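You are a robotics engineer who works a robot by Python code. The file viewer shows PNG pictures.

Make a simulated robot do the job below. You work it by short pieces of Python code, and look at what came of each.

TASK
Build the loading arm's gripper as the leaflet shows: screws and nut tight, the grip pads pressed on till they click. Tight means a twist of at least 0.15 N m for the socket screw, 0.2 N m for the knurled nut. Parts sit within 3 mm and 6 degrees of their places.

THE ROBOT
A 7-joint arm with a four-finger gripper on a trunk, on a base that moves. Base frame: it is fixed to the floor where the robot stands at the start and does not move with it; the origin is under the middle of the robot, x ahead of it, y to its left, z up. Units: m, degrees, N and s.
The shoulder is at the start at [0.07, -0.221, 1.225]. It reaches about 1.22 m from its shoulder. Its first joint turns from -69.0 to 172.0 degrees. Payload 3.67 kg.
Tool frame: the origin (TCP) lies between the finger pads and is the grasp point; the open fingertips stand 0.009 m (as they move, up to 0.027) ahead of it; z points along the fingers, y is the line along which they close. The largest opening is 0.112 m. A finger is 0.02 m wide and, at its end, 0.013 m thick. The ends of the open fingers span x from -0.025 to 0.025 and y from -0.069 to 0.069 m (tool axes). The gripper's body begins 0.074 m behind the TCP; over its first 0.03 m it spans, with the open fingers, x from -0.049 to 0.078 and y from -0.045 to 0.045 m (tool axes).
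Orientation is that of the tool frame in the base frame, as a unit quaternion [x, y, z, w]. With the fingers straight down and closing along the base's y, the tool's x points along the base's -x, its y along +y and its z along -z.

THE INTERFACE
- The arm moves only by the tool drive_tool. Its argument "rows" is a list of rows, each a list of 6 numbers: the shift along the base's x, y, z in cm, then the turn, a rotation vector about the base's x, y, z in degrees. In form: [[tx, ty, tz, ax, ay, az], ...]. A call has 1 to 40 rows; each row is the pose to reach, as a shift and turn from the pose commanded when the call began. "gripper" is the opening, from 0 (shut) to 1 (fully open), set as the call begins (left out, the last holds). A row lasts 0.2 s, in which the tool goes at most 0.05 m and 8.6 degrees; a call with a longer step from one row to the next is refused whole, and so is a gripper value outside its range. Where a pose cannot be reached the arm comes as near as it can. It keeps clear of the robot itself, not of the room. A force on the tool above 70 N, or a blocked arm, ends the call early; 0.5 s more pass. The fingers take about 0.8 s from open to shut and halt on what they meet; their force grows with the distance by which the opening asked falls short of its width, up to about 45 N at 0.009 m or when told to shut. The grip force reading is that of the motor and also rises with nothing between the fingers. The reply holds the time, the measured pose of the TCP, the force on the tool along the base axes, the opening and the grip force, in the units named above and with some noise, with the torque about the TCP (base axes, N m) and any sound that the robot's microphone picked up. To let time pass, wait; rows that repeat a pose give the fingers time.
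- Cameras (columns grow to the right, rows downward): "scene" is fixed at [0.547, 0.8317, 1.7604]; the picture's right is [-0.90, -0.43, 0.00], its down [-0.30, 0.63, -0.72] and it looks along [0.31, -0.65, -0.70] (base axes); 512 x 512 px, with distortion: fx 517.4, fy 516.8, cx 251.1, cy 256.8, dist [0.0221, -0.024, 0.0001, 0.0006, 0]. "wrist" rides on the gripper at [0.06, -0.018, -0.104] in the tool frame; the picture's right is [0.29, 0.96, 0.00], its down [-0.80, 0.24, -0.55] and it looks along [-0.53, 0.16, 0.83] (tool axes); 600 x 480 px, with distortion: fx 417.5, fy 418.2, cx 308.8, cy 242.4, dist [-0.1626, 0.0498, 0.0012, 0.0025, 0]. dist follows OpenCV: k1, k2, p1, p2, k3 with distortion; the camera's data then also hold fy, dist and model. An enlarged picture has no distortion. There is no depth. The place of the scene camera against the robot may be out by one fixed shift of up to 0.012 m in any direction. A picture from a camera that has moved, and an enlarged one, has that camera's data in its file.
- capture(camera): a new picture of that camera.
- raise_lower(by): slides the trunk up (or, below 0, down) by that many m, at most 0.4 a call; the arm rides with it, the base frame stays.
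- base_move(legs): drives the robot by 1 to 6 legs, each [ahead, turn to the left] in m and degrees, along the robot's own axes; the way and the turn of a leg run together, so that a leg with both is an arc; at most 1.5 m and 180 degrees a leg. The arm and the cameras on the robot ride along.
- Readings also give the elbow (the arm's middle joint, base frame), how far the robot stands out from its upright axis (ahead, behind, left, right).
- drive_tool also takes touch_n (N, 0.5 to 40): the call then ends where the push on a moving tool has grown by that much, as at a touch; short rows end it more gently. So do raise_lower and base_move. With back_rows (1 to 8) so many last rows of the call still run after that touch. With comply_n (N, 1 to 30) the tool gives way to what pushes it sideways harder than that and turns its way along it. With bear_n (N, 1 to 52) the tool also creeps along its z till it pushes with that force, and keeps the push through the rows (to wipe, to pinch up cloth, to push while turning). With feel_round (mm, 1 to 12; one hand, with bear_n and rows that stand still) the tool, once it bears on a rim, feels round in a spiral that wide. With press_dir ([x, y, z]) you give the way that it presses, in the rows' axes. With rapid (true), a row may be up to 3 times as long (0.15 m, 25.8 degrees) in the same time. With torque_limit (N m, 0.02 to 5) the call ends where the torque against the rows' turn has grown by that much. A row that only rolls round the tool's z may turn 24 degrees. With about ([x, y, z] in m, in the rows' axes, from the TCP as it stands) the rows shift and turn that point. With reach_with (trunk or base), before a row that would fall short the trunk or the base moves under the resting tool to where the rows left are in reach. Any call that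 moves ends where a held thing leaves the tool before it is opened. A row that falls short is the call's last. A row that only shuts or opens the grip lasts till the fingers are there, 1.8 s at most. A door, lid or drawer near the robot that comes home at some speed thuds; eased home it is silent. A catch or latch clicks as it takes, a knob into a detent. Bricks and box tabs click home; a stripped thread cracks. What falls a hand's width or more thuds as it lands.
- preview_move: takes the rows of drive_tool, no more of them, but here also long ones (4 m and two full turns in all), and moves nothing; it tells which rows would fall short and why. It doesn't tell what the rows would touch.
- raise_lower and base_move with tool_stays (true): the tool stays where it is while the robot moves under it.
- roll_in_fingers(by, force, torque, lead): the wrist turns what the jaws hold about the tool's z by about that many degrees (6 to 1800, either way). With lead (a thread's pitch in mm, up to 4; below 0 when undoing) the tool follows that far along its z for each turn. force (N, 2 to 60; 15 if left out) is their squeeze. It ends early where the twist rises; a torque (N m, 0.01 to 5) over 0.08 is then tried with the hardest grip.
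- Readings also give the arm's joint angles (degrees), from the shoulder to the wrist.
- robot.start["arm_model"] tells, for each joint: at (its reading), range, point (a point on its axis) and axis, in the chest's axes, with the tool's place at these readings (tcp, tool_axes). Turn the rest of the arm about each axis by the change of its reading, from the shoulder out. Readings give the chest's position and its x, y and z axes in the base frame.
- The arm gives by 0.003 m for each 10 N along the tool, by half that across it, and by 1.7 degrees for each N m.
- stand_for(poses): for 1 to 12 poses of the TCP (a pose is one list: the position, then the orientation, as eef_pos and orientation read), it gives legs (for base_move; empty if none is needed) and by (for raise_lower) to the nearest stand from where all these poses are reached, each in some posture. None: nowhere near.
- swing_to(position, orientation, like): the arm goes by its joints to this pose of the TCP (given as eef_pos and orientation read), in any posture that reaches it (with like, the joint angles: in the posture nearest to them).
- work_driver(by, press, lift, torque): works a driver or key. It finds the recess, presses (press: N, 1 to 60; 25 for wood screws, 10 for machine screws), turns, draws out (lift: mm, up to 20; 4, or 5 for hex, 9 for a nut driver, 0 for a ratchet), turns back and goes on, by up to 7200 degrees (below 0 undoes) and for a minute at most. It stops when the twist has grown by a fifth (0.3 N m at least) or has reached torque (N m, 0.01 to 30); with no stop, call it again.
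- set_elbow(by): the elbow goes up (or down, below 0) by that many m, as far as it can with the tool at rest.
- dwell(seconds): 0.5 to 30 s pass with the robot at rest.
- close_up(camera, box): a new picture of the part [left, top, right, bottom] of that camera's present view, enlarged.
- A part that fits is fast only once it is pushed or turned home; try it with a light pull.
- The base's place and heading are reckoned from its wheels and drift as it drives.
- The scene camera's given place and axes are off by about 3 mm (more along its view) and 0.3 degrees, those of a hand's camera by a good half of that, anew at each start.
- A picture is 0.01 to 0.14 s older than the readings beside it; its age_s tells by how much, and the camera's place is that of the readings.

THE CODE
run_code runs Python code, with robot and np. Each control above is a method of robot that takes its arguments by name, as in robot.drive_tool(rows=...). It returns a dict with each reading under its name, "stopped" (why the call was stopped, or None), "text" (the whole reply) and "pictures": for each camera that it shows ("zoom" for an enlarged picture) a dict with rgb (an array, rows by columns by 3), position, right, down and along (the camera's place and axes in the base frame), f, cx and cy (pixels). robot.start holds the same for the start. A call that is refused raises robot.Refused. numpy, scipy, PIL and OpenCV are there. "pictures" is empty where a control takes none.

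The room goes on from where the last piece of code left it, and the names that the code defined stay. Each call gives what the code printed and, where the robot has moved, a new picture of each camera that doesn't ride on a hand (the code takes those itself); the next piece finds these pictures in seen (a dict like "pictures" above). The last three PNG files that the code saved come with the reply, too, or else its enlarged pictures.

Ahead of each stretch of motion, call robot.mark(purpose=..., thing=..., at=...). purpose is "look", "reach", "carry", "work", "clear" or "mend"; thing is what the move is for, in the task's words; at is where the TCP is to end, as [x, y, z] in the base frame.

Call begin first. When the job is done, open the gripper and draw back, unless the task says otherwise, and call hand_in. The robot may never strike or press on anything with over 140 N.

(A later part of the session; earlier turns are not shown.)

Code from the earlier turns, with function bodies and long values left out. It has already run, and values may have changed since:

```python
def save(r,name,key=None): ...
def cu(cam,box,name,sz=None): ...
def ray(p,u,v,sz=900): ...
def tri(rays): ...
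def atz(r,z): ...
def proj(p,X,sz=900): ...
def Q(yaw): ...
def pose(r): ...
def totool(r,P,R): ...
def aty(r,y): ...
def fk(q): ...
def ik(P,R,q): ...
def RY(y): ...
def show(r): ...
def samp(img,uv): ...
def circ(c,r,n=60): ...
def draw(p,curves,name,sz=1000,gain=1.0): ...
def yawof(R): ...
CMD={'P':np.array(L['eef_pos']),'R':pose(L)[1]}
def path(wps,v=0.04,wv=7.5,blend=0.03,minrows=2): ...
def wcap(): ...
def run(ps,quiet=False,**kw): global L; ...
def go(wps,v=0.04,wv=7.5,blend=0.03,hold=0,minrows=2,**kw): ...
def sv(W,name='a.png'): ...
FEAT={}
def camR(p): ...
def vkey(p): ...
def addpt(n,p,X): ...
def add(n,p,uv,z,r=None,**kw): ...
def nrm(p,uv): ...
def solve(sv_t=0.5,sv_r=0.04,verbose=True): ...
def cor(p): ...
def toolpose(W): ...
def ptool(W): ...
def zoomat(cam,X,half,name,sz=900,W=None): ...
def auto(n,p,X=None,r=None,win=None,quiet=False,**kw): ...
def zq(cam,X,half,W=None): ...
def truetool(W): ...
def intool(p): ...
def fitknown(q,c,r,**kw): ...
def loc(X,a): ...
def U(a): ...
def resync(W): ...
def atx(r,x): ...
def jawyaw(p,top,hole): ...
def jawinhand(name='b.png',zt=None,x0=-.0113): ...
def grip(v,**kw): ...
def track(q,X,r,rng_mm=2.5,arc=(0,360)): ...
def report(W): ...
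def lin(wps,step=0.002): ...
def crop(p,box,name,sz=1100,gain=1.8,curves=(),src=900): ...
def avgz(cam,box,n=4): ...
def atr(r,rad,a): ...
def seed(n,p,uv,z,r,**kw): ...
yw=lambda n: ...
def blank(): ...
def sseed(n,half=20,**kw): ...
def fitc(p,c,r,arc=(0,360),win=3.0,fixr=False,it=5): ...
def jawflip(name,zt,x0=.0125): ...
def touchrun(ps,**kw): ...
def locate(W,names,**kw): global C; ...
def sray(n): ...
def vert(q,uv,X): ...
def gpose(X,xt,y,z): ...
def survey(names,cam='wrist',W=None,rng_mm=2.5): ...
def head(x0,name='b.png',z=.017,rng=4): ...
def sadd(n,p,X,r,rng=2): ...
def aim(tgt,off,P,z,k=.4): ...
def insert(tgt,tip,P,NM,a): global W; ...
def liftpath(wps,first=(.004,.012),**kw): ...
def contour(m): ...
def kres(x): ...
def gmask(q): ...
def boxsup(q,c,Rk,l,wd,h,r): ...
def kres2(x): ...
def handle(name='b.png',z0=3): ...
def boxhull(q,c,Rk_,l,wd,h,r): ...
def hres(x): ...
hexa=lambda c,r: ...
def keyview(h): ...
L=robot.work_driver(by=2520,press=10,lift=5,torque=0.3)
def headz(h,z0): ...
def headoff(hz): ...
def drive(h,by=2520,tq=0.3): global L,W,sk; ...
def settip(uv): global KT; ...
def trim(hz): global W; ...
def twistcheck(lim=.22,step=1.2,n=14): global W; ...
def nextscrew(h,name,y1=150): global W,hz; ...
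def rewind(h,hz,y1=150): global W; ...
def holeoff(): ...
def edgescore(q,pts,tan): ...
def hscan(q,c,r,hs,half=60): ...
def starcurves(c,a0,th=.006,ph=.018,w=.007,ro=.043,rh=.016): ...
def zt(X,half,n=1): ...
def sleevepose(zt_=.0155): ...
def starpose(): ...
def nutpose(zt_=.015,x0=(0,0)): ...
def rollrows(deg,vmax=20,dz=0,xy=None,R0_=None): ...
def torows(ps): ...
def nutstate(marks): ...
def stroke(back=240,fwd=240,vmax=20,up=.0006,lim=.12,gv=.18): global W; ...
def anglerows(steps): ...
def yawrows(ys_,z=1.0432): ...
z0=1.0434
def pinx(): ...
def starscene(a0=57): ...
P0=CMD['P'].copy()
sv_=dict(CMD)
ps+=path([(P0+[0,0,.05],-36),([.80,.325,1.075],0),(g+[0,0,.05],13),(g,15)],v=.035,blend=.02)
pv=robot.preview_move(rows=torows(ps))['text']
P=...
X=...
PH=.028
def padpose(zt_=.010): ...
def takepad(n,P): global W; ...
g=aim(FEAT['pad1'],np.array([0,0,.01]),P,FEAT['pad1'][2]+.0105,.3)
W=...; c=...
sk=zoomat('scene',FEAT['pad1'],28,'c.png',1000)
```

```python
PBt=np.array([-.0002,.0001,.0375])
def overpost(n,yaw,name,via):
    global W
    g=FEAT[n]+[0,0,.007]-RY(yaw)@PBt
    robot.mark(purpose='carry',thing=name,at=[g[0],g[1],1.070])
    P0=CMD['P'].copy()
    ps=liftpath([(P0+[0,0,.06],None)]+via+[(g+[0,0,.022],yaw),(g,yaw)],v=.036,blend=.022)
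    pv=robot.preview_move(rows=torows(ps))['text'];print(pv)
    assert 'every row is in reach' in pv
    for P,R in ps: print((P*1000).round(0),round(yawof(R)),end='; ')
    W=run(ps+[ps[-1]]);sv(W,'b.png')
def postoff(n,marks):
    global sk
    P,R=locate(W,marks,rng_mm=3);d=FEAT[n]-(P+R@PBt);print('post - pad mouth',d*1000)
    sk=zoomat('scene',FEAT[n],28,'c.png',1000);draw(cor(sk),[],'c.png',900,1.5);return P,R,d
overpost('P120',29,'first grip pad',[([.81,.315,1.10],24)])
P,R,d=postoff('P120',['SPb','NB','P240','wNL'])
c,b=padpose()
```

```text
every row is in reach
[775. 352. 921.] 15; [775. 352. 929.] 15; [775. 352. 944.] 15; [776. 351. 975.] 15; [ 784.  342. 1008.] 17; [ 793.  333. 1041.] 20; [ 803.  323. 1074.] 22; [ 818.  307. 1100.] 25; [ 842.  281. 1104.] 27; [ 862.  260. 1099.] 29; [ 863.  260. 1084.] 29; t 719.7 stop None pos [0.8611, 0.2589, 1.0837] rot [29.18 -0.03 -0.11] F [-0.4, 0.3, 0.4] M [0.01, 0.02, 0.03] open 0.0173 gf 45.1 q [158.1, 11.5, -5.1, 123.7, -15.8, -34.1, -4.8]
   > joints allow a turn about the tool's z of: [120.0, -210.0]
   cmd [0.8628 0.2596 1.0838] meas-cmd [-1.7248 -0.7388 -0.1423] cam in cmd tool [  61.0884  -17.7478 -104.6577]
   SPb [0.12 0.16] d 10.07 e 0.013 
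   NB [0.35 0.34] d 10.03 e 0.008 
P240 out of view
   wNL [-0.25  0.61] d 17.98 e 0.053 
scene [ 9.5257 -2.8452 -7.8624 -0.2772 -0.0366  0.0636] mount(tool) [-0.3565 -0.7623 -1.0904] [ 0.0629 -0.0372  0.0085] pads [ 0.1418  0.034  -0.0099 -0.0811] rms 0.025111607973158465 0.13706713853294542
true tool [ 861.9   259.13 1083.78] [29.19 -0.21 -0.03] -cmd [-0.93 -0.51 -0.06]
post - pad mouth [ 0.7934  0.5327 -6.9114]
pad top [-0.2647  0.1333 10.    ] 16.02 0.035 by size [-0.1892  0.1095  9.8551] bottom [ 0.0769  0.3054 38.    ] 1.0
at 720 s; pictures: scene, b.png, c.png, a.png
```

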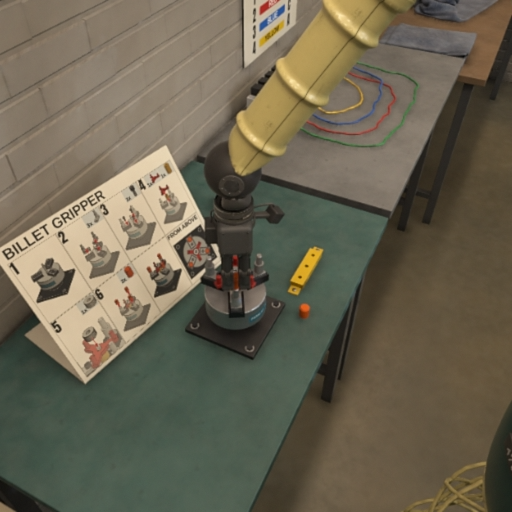

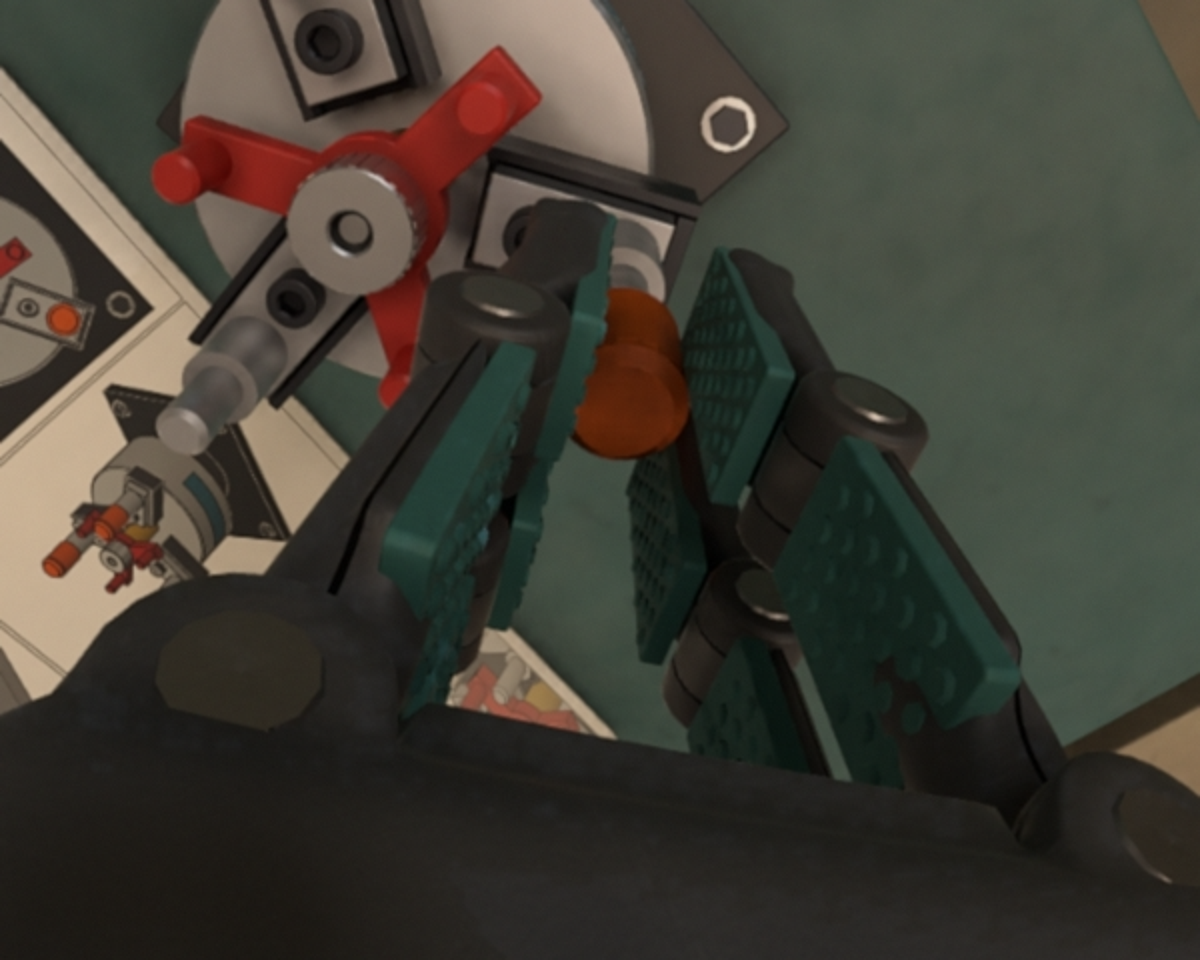

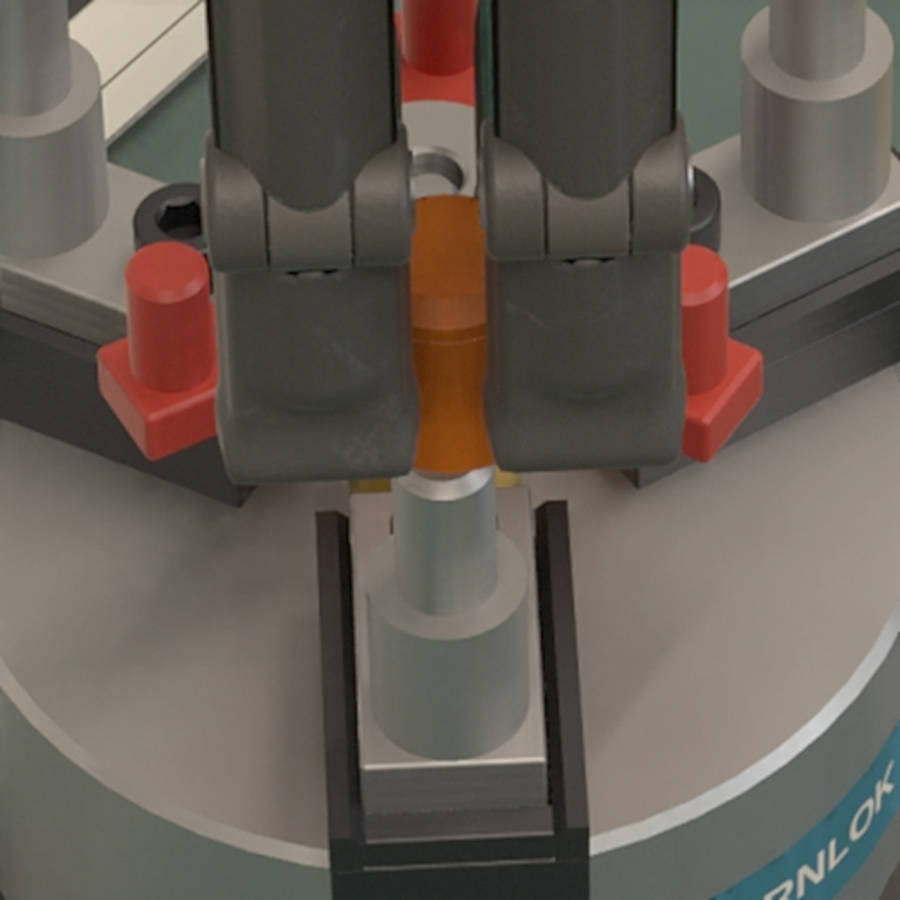

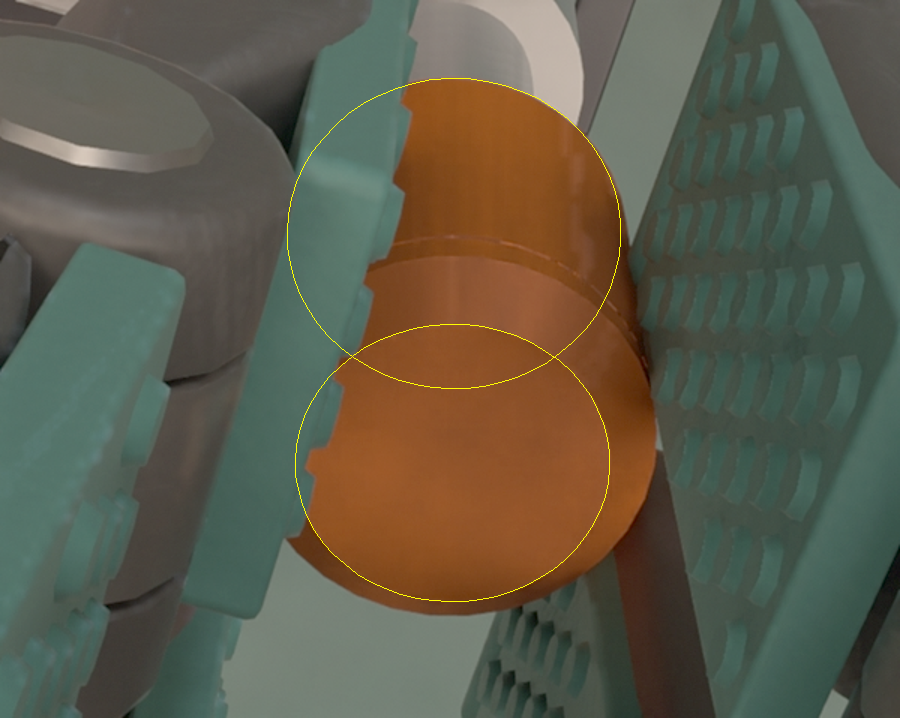

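```python
def seton(n,marks,P):
    global W
    g=aim(FEAT[n],PBt,P,FEAT[n][2]+PBt[2]+.002,.45)
    W=go([(g,None)],v=.005)
    P,R,d=postoff(n,marks)
    if np.hypot(*d[:2])<.0015:
        g=aim(FEAT[n],PBt,P,CMD['P'][2]-.0015,.6)
        W=touchrun(lin([(g,None),(np.r_[g[:2],1.054],None)],.002),touch_n=6)
        P,R,d=postoff(n,marks)
    return P,R,d
survey(['SPc','P0','H240'],W=W)
P,R,d=seton('P120',['SPb','NB','SPc','P0','wNL'],P)
c,b=padpose();blank()
```

```text
SPc [ 0.1  -0.64] d 10.04 e 0.012 
   P0 [ 0.18 -0.15] d 9.01 e 0.019 
   H240 [ 0.04 -0.09] d 13.08 e 0.026 
t 720.6 stop None pos [0.8632, 0.2621, 1.0795] rot [29.18 -0.03 -0.11] F [-0.3, -1.2, -0.1] M [-0.03, 0.0, 0.01] open 0.0173 gf 45.3 q [157.7, 11.5, -5.0, 123.6, -15.8, -33.8, -4.7]
   > joints allow a turn about the tool's z of: [120.0, -210.0]
   cmd [0.8632 0.2599 1.0789] meas-cmd [-0.0422  2.2282  0.6328] cam in cmd tool [  59.3239  -16.5912 -105.3328]
   SPb [0.29 0.97] d 10.1 e 0.015 
   NB [0.32 0.98] d 10.01 e 0.007 
   SPc [0.37 0.34] d 10.04 e 0.015 
   P0 [0.53 0.84] d 9.04 e 0.031 
   wNL [0.3  1.05] d 17.94 e 0.054 
scene [ 9.5257 -2.836  -7.7877 -0.2793 -0.0366  0.0639] mount(tool) [-0.351  -0.7629 -1.1035] [ 0.0641 -0.0375  0.0097] pads [ 0.1473  0.0346 -0.0045 -0.082 ] rms 0.0246714196493067 0.1373891796674636
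true tool [ 863.16  260.66 1080.02] [29.18 -0.19 -0.07] -cmd [-0.08  0.79  1.15]
post - pad mouth [-0.4673 -0.9583 -3.1334]
t 723.5 stop None pos [0.8643, 0.2611, 1.0541] rot [29.18  0.   -0.  ] F [0.6, -0.3, 3.5] M [0.02, 0.02, -0.03] open 0.0173 gf 44.3 q [155.2, 11.5, -5.3, 124.0, -16.2, -30.9, -4.6]
   > joints allow a turn about the tool's z of: [130.0, -210.0]
   cmd [0.8629 0.2592 1.054 ] meas-cmd [1.4307 1.9195 0.1   ] cam in cmd tool [  59.7681  -17.9556 -104.5   ]
   SPb [-0.31  0.  ] d 10.02 e 0.016 
   NB [-0.46  0.01] d 9.9 e 0.012 
   SPc [-0.52  0.14] d 10.01 e 0.015 
   P0 [-0.76  0.03] d 8.98 e 0.019 
   wNL [-0.45  0.04] d 17.9 e 0.055 
scene [ 9.5468 -2.843  -7.7748 -0.2808 -0.0356  0.0622] mount(tool) [-0.3551 -0.7596 -1.1008] [ 0.0652 -0.0385  0.0086] pads [ 0.1453  0.0346 -0.0047 -0.0817] rms 0.0245477306276114 0.13713460637281866
true tool [ 863.26  259.55 1054.89] [29.21 -0.13 -0.  ] -cmd [0.39 0.37 0.89]
post - pad mouth [-0.5216  0.1037 21.9903]
pad top [-0.266   0.1336 10.    ] 16.02 0.038 by size [-0.1981  0.1122  9.8695] bottom [ 0.0786  0.3249 38.    ] 1.0
at 724 s; pictures: scene, c.png, a.png, z.png
```

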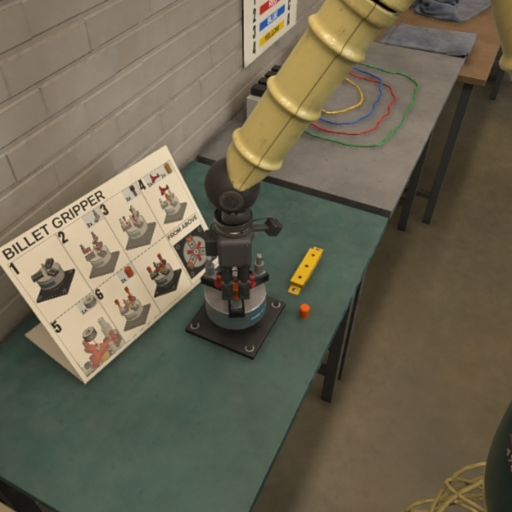

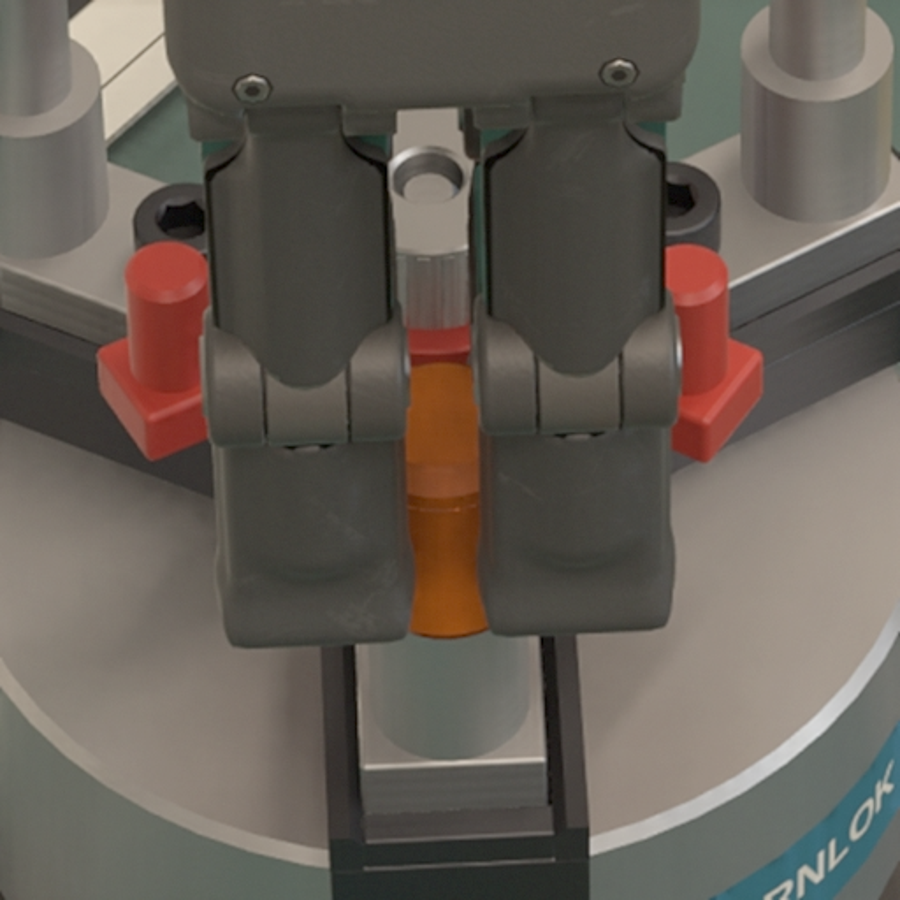

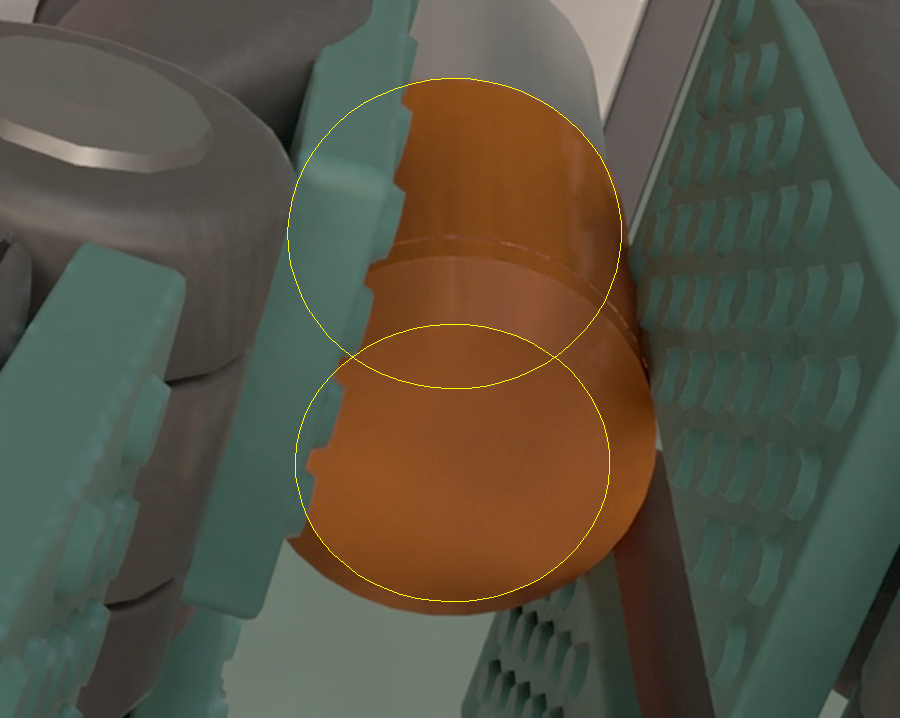

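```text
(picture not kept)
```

```python
robot.mark(purpose='work',thing='first grip pad',at=list(CMD['P']-[0,0,.002]))
PZ=CMD['P'].copy()
W=run(lin([(PZ-[0,0,.007],None)],.0012),touch_n=26);print(L['text'])
P,R,d=postoff('P120',['SPb','NB','SPc','P0','wNL']);c,b=padpose();blank()
```

```text
t 724.9 stop None pos [0.8637, 0.2603, 1.0545] rot [29.18 -0.08  0.14] F [-2.1, 2.3, 16.8] M [0.12, 0.05, -0.03] open 0.0173 gf 44.2 q [155.0, 11.7, -5.3, 124.0, -16.2, -30.6, -4.7]
   > joints allow a turn about the tool's z of: [130.0, -210.0]
   > heard: snap
   cmd [0.8629 0.2592 1.047 ] meas-cmd [0.8307 1.1195 7.5   ] cam in cmd tool [  60.7502  -16.8396 -112.2   ]
t: 724.9
eef_pos: [0.8637, 0.2603, 1.0545]
orientation: [-0.252, 0.968, 0.001, 0.001]
force: [-2.1, 2.3, 16.8]
wrist_torque: [0.12, 0.05, -0.03]
opening: 0.0173
grip_force: 44.2
joint angles: [155.0, 11.7, -5.3, 124.0, -16.2, -30.6, -4.7]
elbow: [0.6086, 0.1548, 1.6688]
joints allow a turn about the tool's z of: [130.0, -210.0]
trunk travel left (down, up): [-0.671, 0.169]
robot x, y, heading: [0.1959, 0.3565, 20.3]
stands out: [0.651, 0.28, 0.3, 0.398]
chest position: [0.1956, 0.3538, 1.2232]
chest axes: [[0.9381, 0.3465, 0.0007], [-0.3465, 0.9381, -0.0003], [-0.0008, 0.0001, 1.0]]
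heard: snap
   SPb [-0.49  0.24] d 10.16 e 0.011 
   NB [-0.07  0.17] d 10.06 e 0.007 
   SPc [ 0.12 -0.26] d 10.17 e 0.014 
   P0 [0.82 0.08] d 9.15 e 0.021 
   wNL [-0.66  0.43] d 18.0 e 0.058 
scene [ 9.4962 -2.8571 -7.7098 -0.2824 -0.0379  0.0619] mount(tool) [-0.3538 -0.7663 -1.1007] [ 0.0645 -0.0369  0.0078] pads [ 0.1459  0.0354 -0.0015 -0.0819] rms 0.024607533804652422 0.1367992178423791
true tool [ 862.85  259.86 1054.12] [29.16 -0.26  0.09] -cmd [-0.02  0.68  7.12]
post - pad mouth [-0.2162 -0.2714 22.7799]
pad top [-0.2603  0.1114 10.    ] 16.06 0.037 by size [-0.0513  0.0455  9.5984] bottom [ 0.0093  0.3468 38.    ] 1.0
at 725 s; pictures: scene, c.png, a.png, z.png
```

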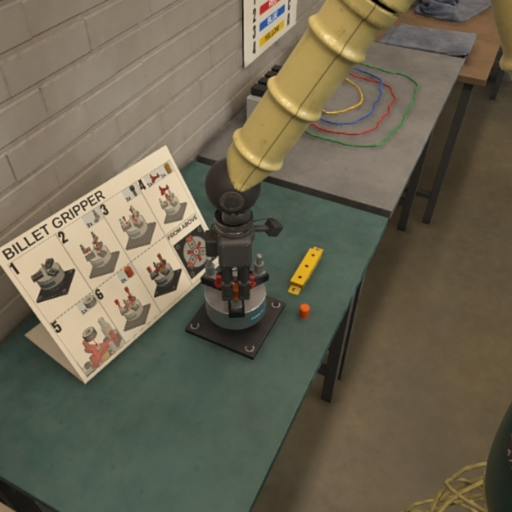

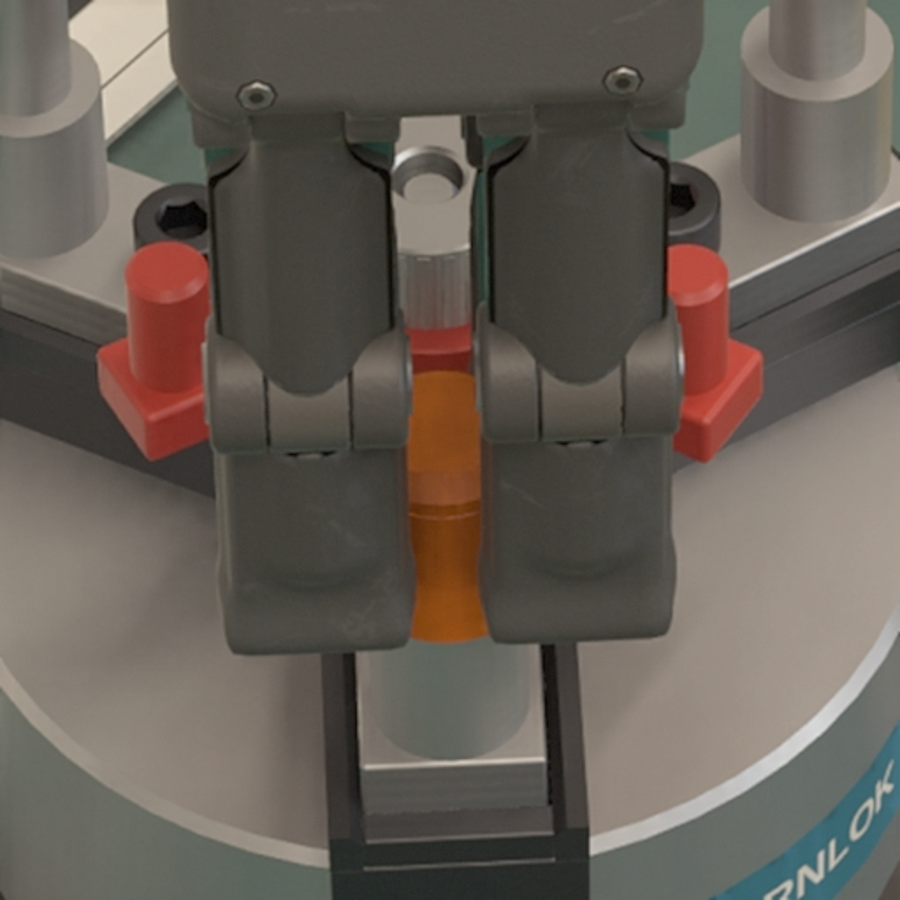

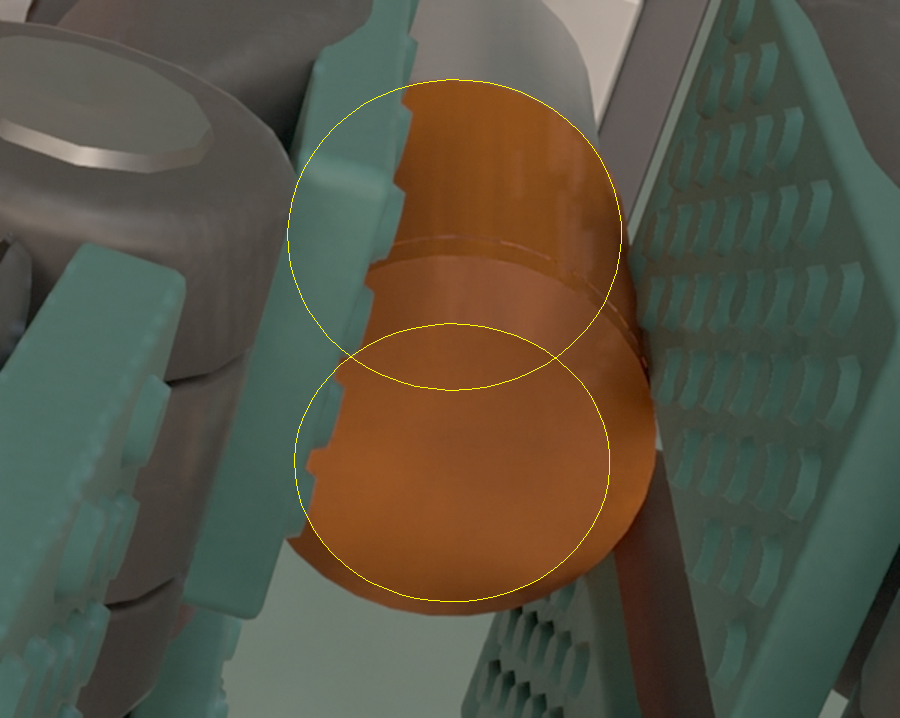

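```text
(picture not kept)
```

```python
def pull(n,marks,z):
    global W
    ps=lin([(np.r_[CMD['P'][:2],z-.002],None)],.004)+[(np.r_[CMD['P'][:2],z],CMD['R'])]*3
    W=run(ps);return postoff(n,marks)
P,R,d=pull('P120',['SPb','NB','SPc','P0','wNL'],1.0556);blank()
```

```text
t 726.0 stop None pos [0.8638, 0.2602, 1.0546] rot [29.18 -0.08  0.14] F [-2.7, 2.9, -3.0] M [0.12, -0.01, 0.01] open 0.0173 gf 44.6 q [155.2, 11.7, -5.3, 124.1, -16.1, -30.6, -4.7]
   > mean force: [-2.15, 3.62, -2.73]
   > joints allow a turn about the tool's z of: [130.0, -210.0]
   cmd [0.8629 0.2592 1.0556] meas-cmd [ 0.9307  1.0195 -1.    ] cam in cmd tool [  60.6237  -17.024  -103.7   ]
   SPb [-0.38  0.19] d 10.16 e 0.017 
   NB [0.04 0.14] d 10.07 e 0.012 
   SPc [ 0.23 -0.29] d 10.18 e 0.012 
   P0 [0.89 0.05] d 9.15 e 0.02 
   wNL [-0.58  0.41] d 18.01 e 0.049 
scene [ 9.4562 -2.8702 -7.6478 -0.2841 -0.0397  0.0614] mount(tool) [-0.3534 -0.7713 -1.1003] [ 0.064  -0.0357  0.0071] pads [ 0.1461  0.0358  0.0007 -0.082 ] rms 0.02467001774397358 0.13650496864241407
true tool [ 862.86  259.84 1054.2 ] [29.14 -0.21  0.11] -cmd [-0.01  0.66 -1.4 ]
post - pad mouth [-0.1978 -0.2627 22.7213]
at 726 s; pictures: scene, c.png, z.png
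```

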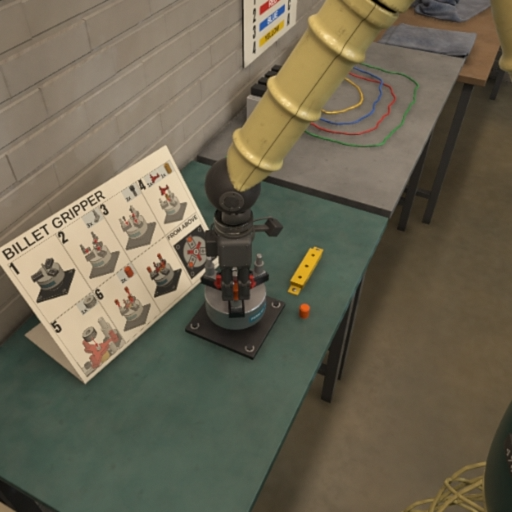

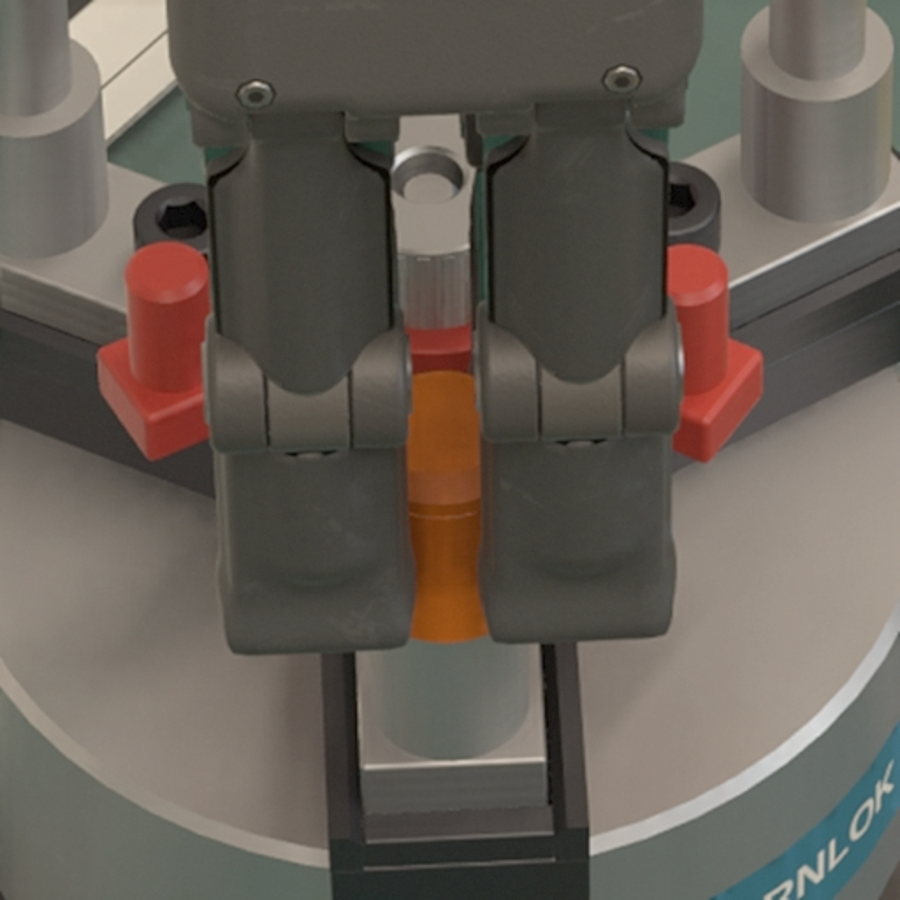

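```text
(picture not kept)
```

```python
def topad(prev,n,yaw,name,via):
    global W
    robot.mark(purpose='clear',thing=prev,at=list(CMD['P']+[0,0,.04]))
    W=grip(.275)
    g=gpose(FEAT[n],0,yaw,.948)
    robot.mark(purpose='reach',thing=name,at=[g[0],g[1],.916])
    P0=CMD['P'].copy()
    ps=liftpath([(P0+[0,0,.045],None)]+via+[(g+[0,0,.05],yaw),(g,yaw)],first=(.005,.015),v=.036,blend=.02)
    pv=robot.preview_move(rows=torows(ps+[(g-[0,0,.032],RY(yaw))]))['text'];print(pv)
    assert 'every row is in reach' in pv
    for P,R in ps: print((P*1000).round(0),round(yawof(R)),end='; ')
    W=run(ps+[ps[-1]]);sv(W,'b.png')
topad('first grip pad','pad2',12,'second grip pad',[([.775,.16,1.085],15)])
P,R=locate(W,['pad2'],rng_mm=4);print('pad in tool',R.T@(FEAT['pad2']-P)*1000)
sk=zoomat('scene',FEAT['stud'],40,'c.png',1000);draw(cor(sk),[],'c.png',1000,1.5);blank()
```

```text
t 727.5 stop None pos [0.8641, 0.2599, 1.0543] rot [29.18 -0.08  0.14] F [-1.3, -0.7, -0.7] M [0.01, -0.04, 0.0] open 0.031 gf 0.0 q [155.2, 11.7, -5.3, 124.1, -16.1, -30.6, -4.8]
   > mean force: [-0.39, -0.03, -0.03]
   > joints allow a turn about the tool's z of: [130.0, -210.0]
   cmd [0.8629 0.2592 1.0556] meas-cmd [ 1.2307  0.7195 -1.3   ] cam in cmd tool [  60.5553  -17.5193 -103.4   ]
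every row is in reach
[ 863.  259. 1061.] 29; [ 863.  259. 1071.] 29; [ 863.  259. 1085.] 29; [ 849.  243. 1098.] 27; [ 827.  218. 1094.] 23; [ 804.  193. 1090.] 20; [ 782.  168. 1085.] 16; [ 771.  153. 1058.] 14; [ 767.  145. 1025.] 13; [763. 139. 992.] 12; [763. 138. 963.] 12; [763. 138. 948.] 12; t 730.4 stop None pos [0.7668, 0.1384, 0.9479] rot [12.29  0.13  0.1 ] F [0.0, 0.3, 0.2] M [-0.01, -0.03, -0.02] open 0.031 gf 0.1 q [150.0, 15.5, -19.9, 137.5, -16.1, -9.7, -1.1]
   > joints allow a turn about the tool's z of: [260.0, -230.0]
   cmd [0.763  0.1379 0.948 ] meas-cmd [ 3.8269  0.4797 -0.1   ] cam in cmd tool [  56.7501  -18.9351 -105.3   ]
   pad2 [0.66 0.43] d 16.08 e 0.024 
scene [ 9.4693 -2.9332 -7.7817 -0.2807 -0.0412  0.0621] mount(tool) [-0.3531 -0.7712 -1.0973] [ 0.0632 -0.0359  0.0074] pads [ 0.1451  0.0356 -0.0009 -0.0819] rms 0.024665542584121576 0.13651479245120401
true tool [765.52 137.64 948.97] [12.32  0.1  -0.02] -cmd [ 2.55 -0.28  0.97]
pad in tool [ 2.3197  0.8389 42.4797]
at 730 s; pictures: scene, b.png, c.png, z.png
```

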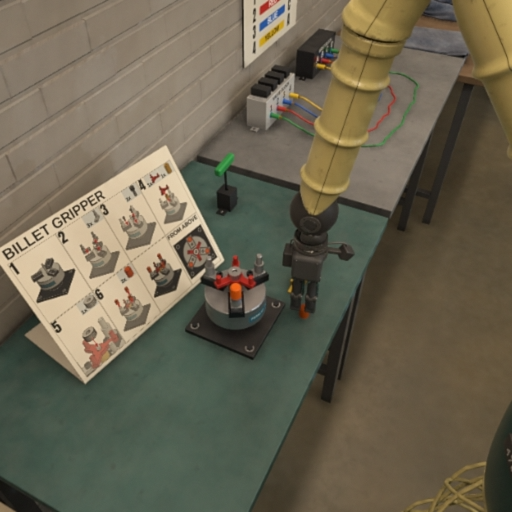

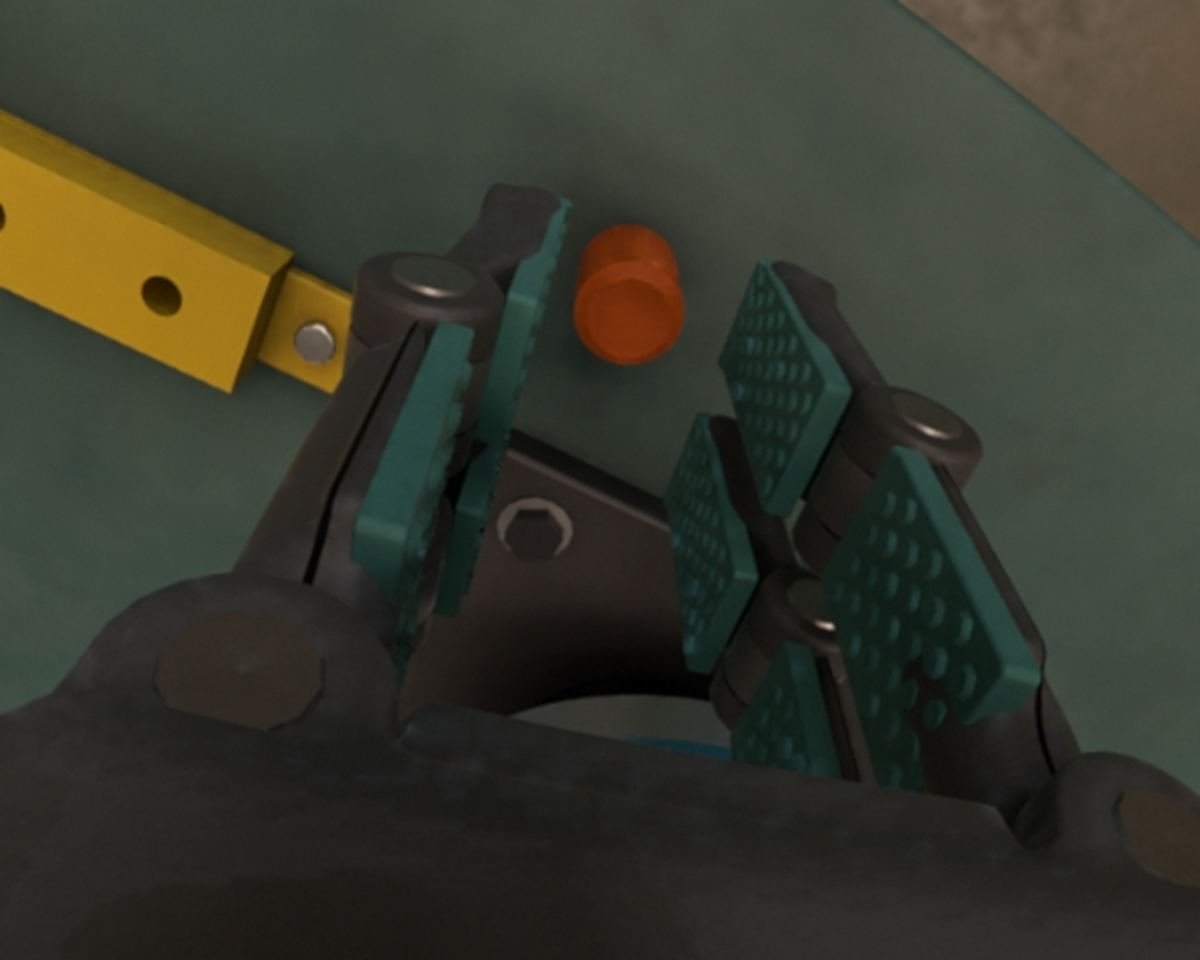

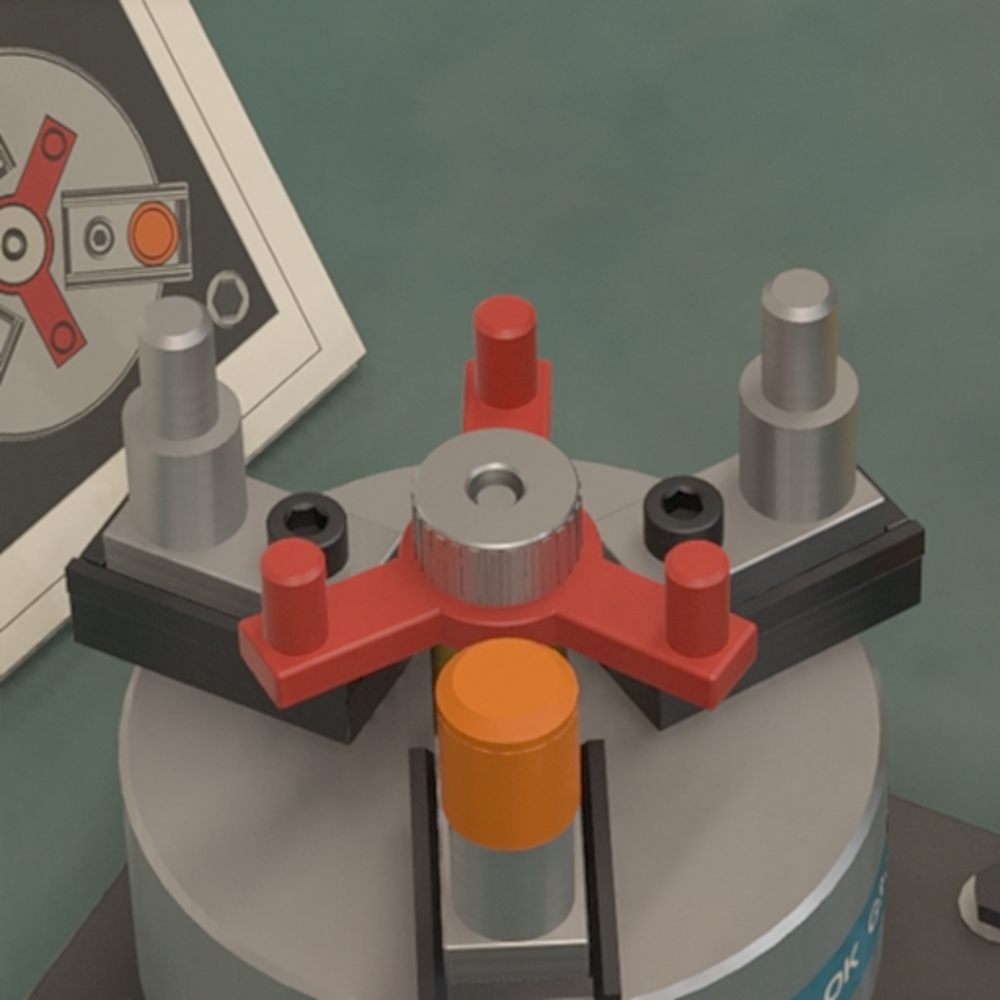

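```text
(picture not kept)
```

```python
g=aim(FEAT['pad2'],np.array([0,0,.01]),P,FEAT['pad2'][2]+.0098,.3)
W=go([(g,None)],v=.01)
c,b=padpose()
if abs(c[0])<.0008 and abs(c[1])<.0015:
    W=grip(0);c,b=padpose(c[2])
blank()
```

```text
t 731.8 stop None pos [0.7623, 0.1384, 0.9164] rot [12.29  0.13  0.1 ] F [-0.4, -0.8, 0.7] M [0.02, -0.01, 0.0] open 0.031 gf 0.2 q [145.4, 16.1, -19.4, 137.3, -16.1, -5.3, -1.0]
   > joints allow a turn about the tool's z of: [260.0, -230.0]
   cmd [0.7622 0.138  0.9163] meas-cmd [0.0601 0.3658 0.1096] cam in cmd tool [  59.8151  -18.6045 -104.9096]
pad top [-1.5957  0.6222 10.    ] 16.06 0.023 by size [-1.3505  0.5445  9.5393] bottom [-1.5034  0.5534 38.    ] 1.0
at 732 s; pictures: scene, a.png, z.png
```

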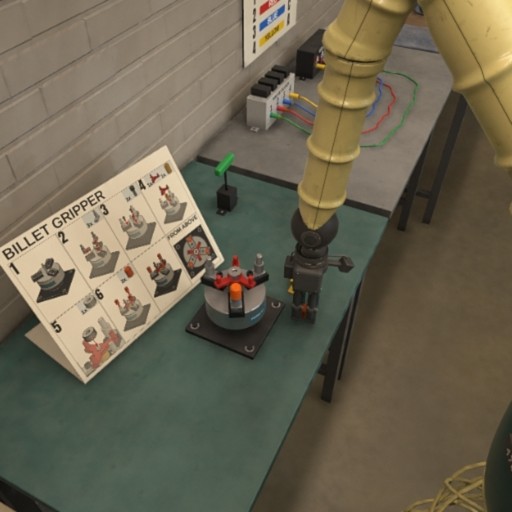

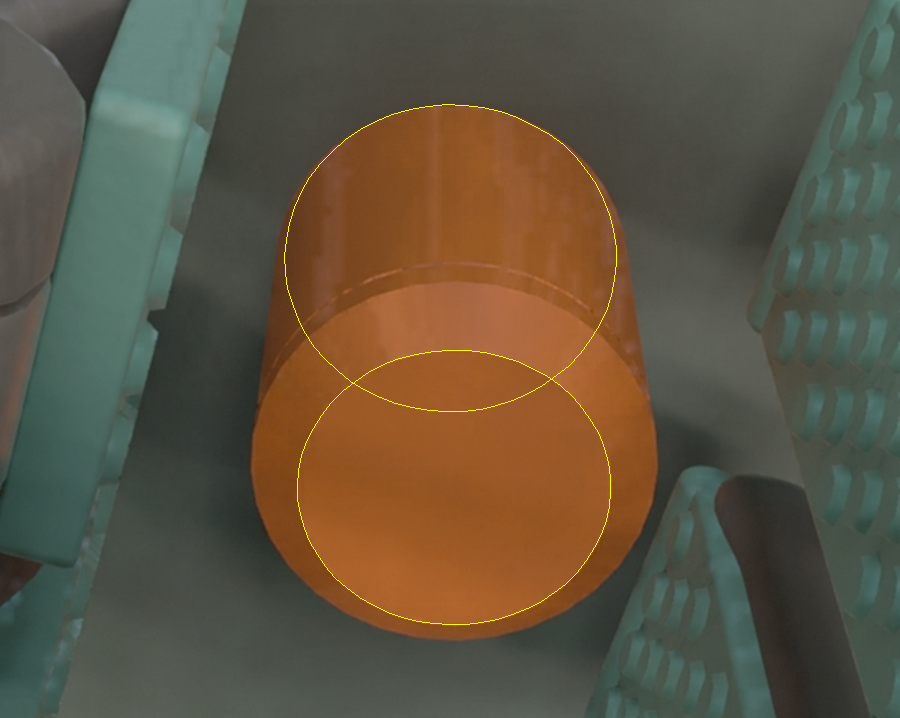

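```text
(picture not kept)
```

```python
W=run([(CMD['P']+CMD['R']@np.array([c[0]*.85,c[1]*.6,0]),CMD['R'])],quiet=True)
c,b=padpose()
assert abs(c[0])<.0011 and abs(c[1])<.0018
W=grip(0);c,b=padpose(c[2])
assert abs(c[0])<.0009 and L['opening']<.0182
PBt=np.array([b[0]-.0002,b[1]-.0002,c[2]+.0276])
overpost('P240',0,'second grip pad',[([.805,.147,1.10],5)])
P,R,d=postoff('P240',['SPb','NB','wNR','wNL'])
c,b=padpose()
```

```text
pad top [ 0.1616  0.0279 10.    ] 16.02 0.018 by size [0.2197 0.0095 9.8876] bottom [ 0.2434  0.0083 38.    ] 1.0
t 733.1 stop None pos [0.7628, 0.1382, 0.9152] rot [12.29  0.13  0.1 ] F [-0.8, -0.3, -0.3] M [0.0, -0.03, 0.02] open 0.0173 gf 44.5 q [145.4, 16.1, -19.3, 137.1, -16.0, -5.6, -0.9]
   > mean force: [0.16, -0.12, 0.06]
   > joints allow a turn about the tool's z of: [260.0, -230.0]
   cmd [0.7633 0.1386 0.9163] meas-cmd [-0.4949 -0.3924 -1.0904] cam in cmd tool [  59.5105  -18.831  -104.9096]
pad top [-0.7856  0.2037  9.8876] 16.16 0.029 by size [-0.1999  0.0198  8.7732] bottom [-0.4612  0.328  37.8876] 1.0
every row is in reach
[763. 139. 920.] 12; [763. 139. 928.] 12; [763. 139. 942.] 12; [764. 139. 971.] 12; [ 772.  140. 1002.] 11; [ 782.  142. 1033.] 9; [ 793.  145. 1063.] 7; [ 806.  147. 1093.] 5; [ 835.  155. 1103.] 2; [ 860.  161. 1097.] 0; [ 860.  161. 1083.] 0; t 735.7 stop None pos [0.8638, 0.1596, 1.0831] rot [0.23 0.11 0.11] F [0.4, 0.2, -0.4] M [-0.02, 0.01, 0.01] open 0.0173 gf 44.7 q [160.0, 11.7, -17.6, 124.6, -8.3, -33.2, 6.3]
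   > joints allow a turn about the tool's z of: [130.0, -230.0]
   cmd [0.8602 0.161  1.0829] meas-cmd [ 3.5964 -1.4463  0.2108] cam in cmd tool [  57.4036  -19.5463 -104.7108]
   SPb [0.14 0.21] d 10.06 e 0.016 
   NB [-2.03 -3.54] d 9.98 e 1.0 REJECTED
   wNR [0.22 0.2 ] d 17.9 e 0.058 
   wNL [0.2  0.08] d 17.92 e 0.057 
scene [ 9.4736 -2.9592 -7.7981 -0.2811 -0.0418  0.0617] mount(tool) [-0.3584 -0.7723 -1.0958] [ 0.0646 -0.0352  0.0077] pads [ 0.1436  0.0356 -0.0008 -0.0816] rms 0.024521949379979518 0.13631559503004376
true tool [ 862.42  159.64 1083.73] [0.32 0.07 0.01] -cmd [ 2.22 -1.4   0.84]
post - pad mouth [-2.17    1.3989 -7.8335]
pad top [-0.8613  0.2136 10.    ] 16.17 0.036 by size [-0.2359  0.0174  8.8104] bottom [-0.583   0.2931 38.    ] 1.0
at 736 s; pictures: scene, b.png, c.png, a.png
```

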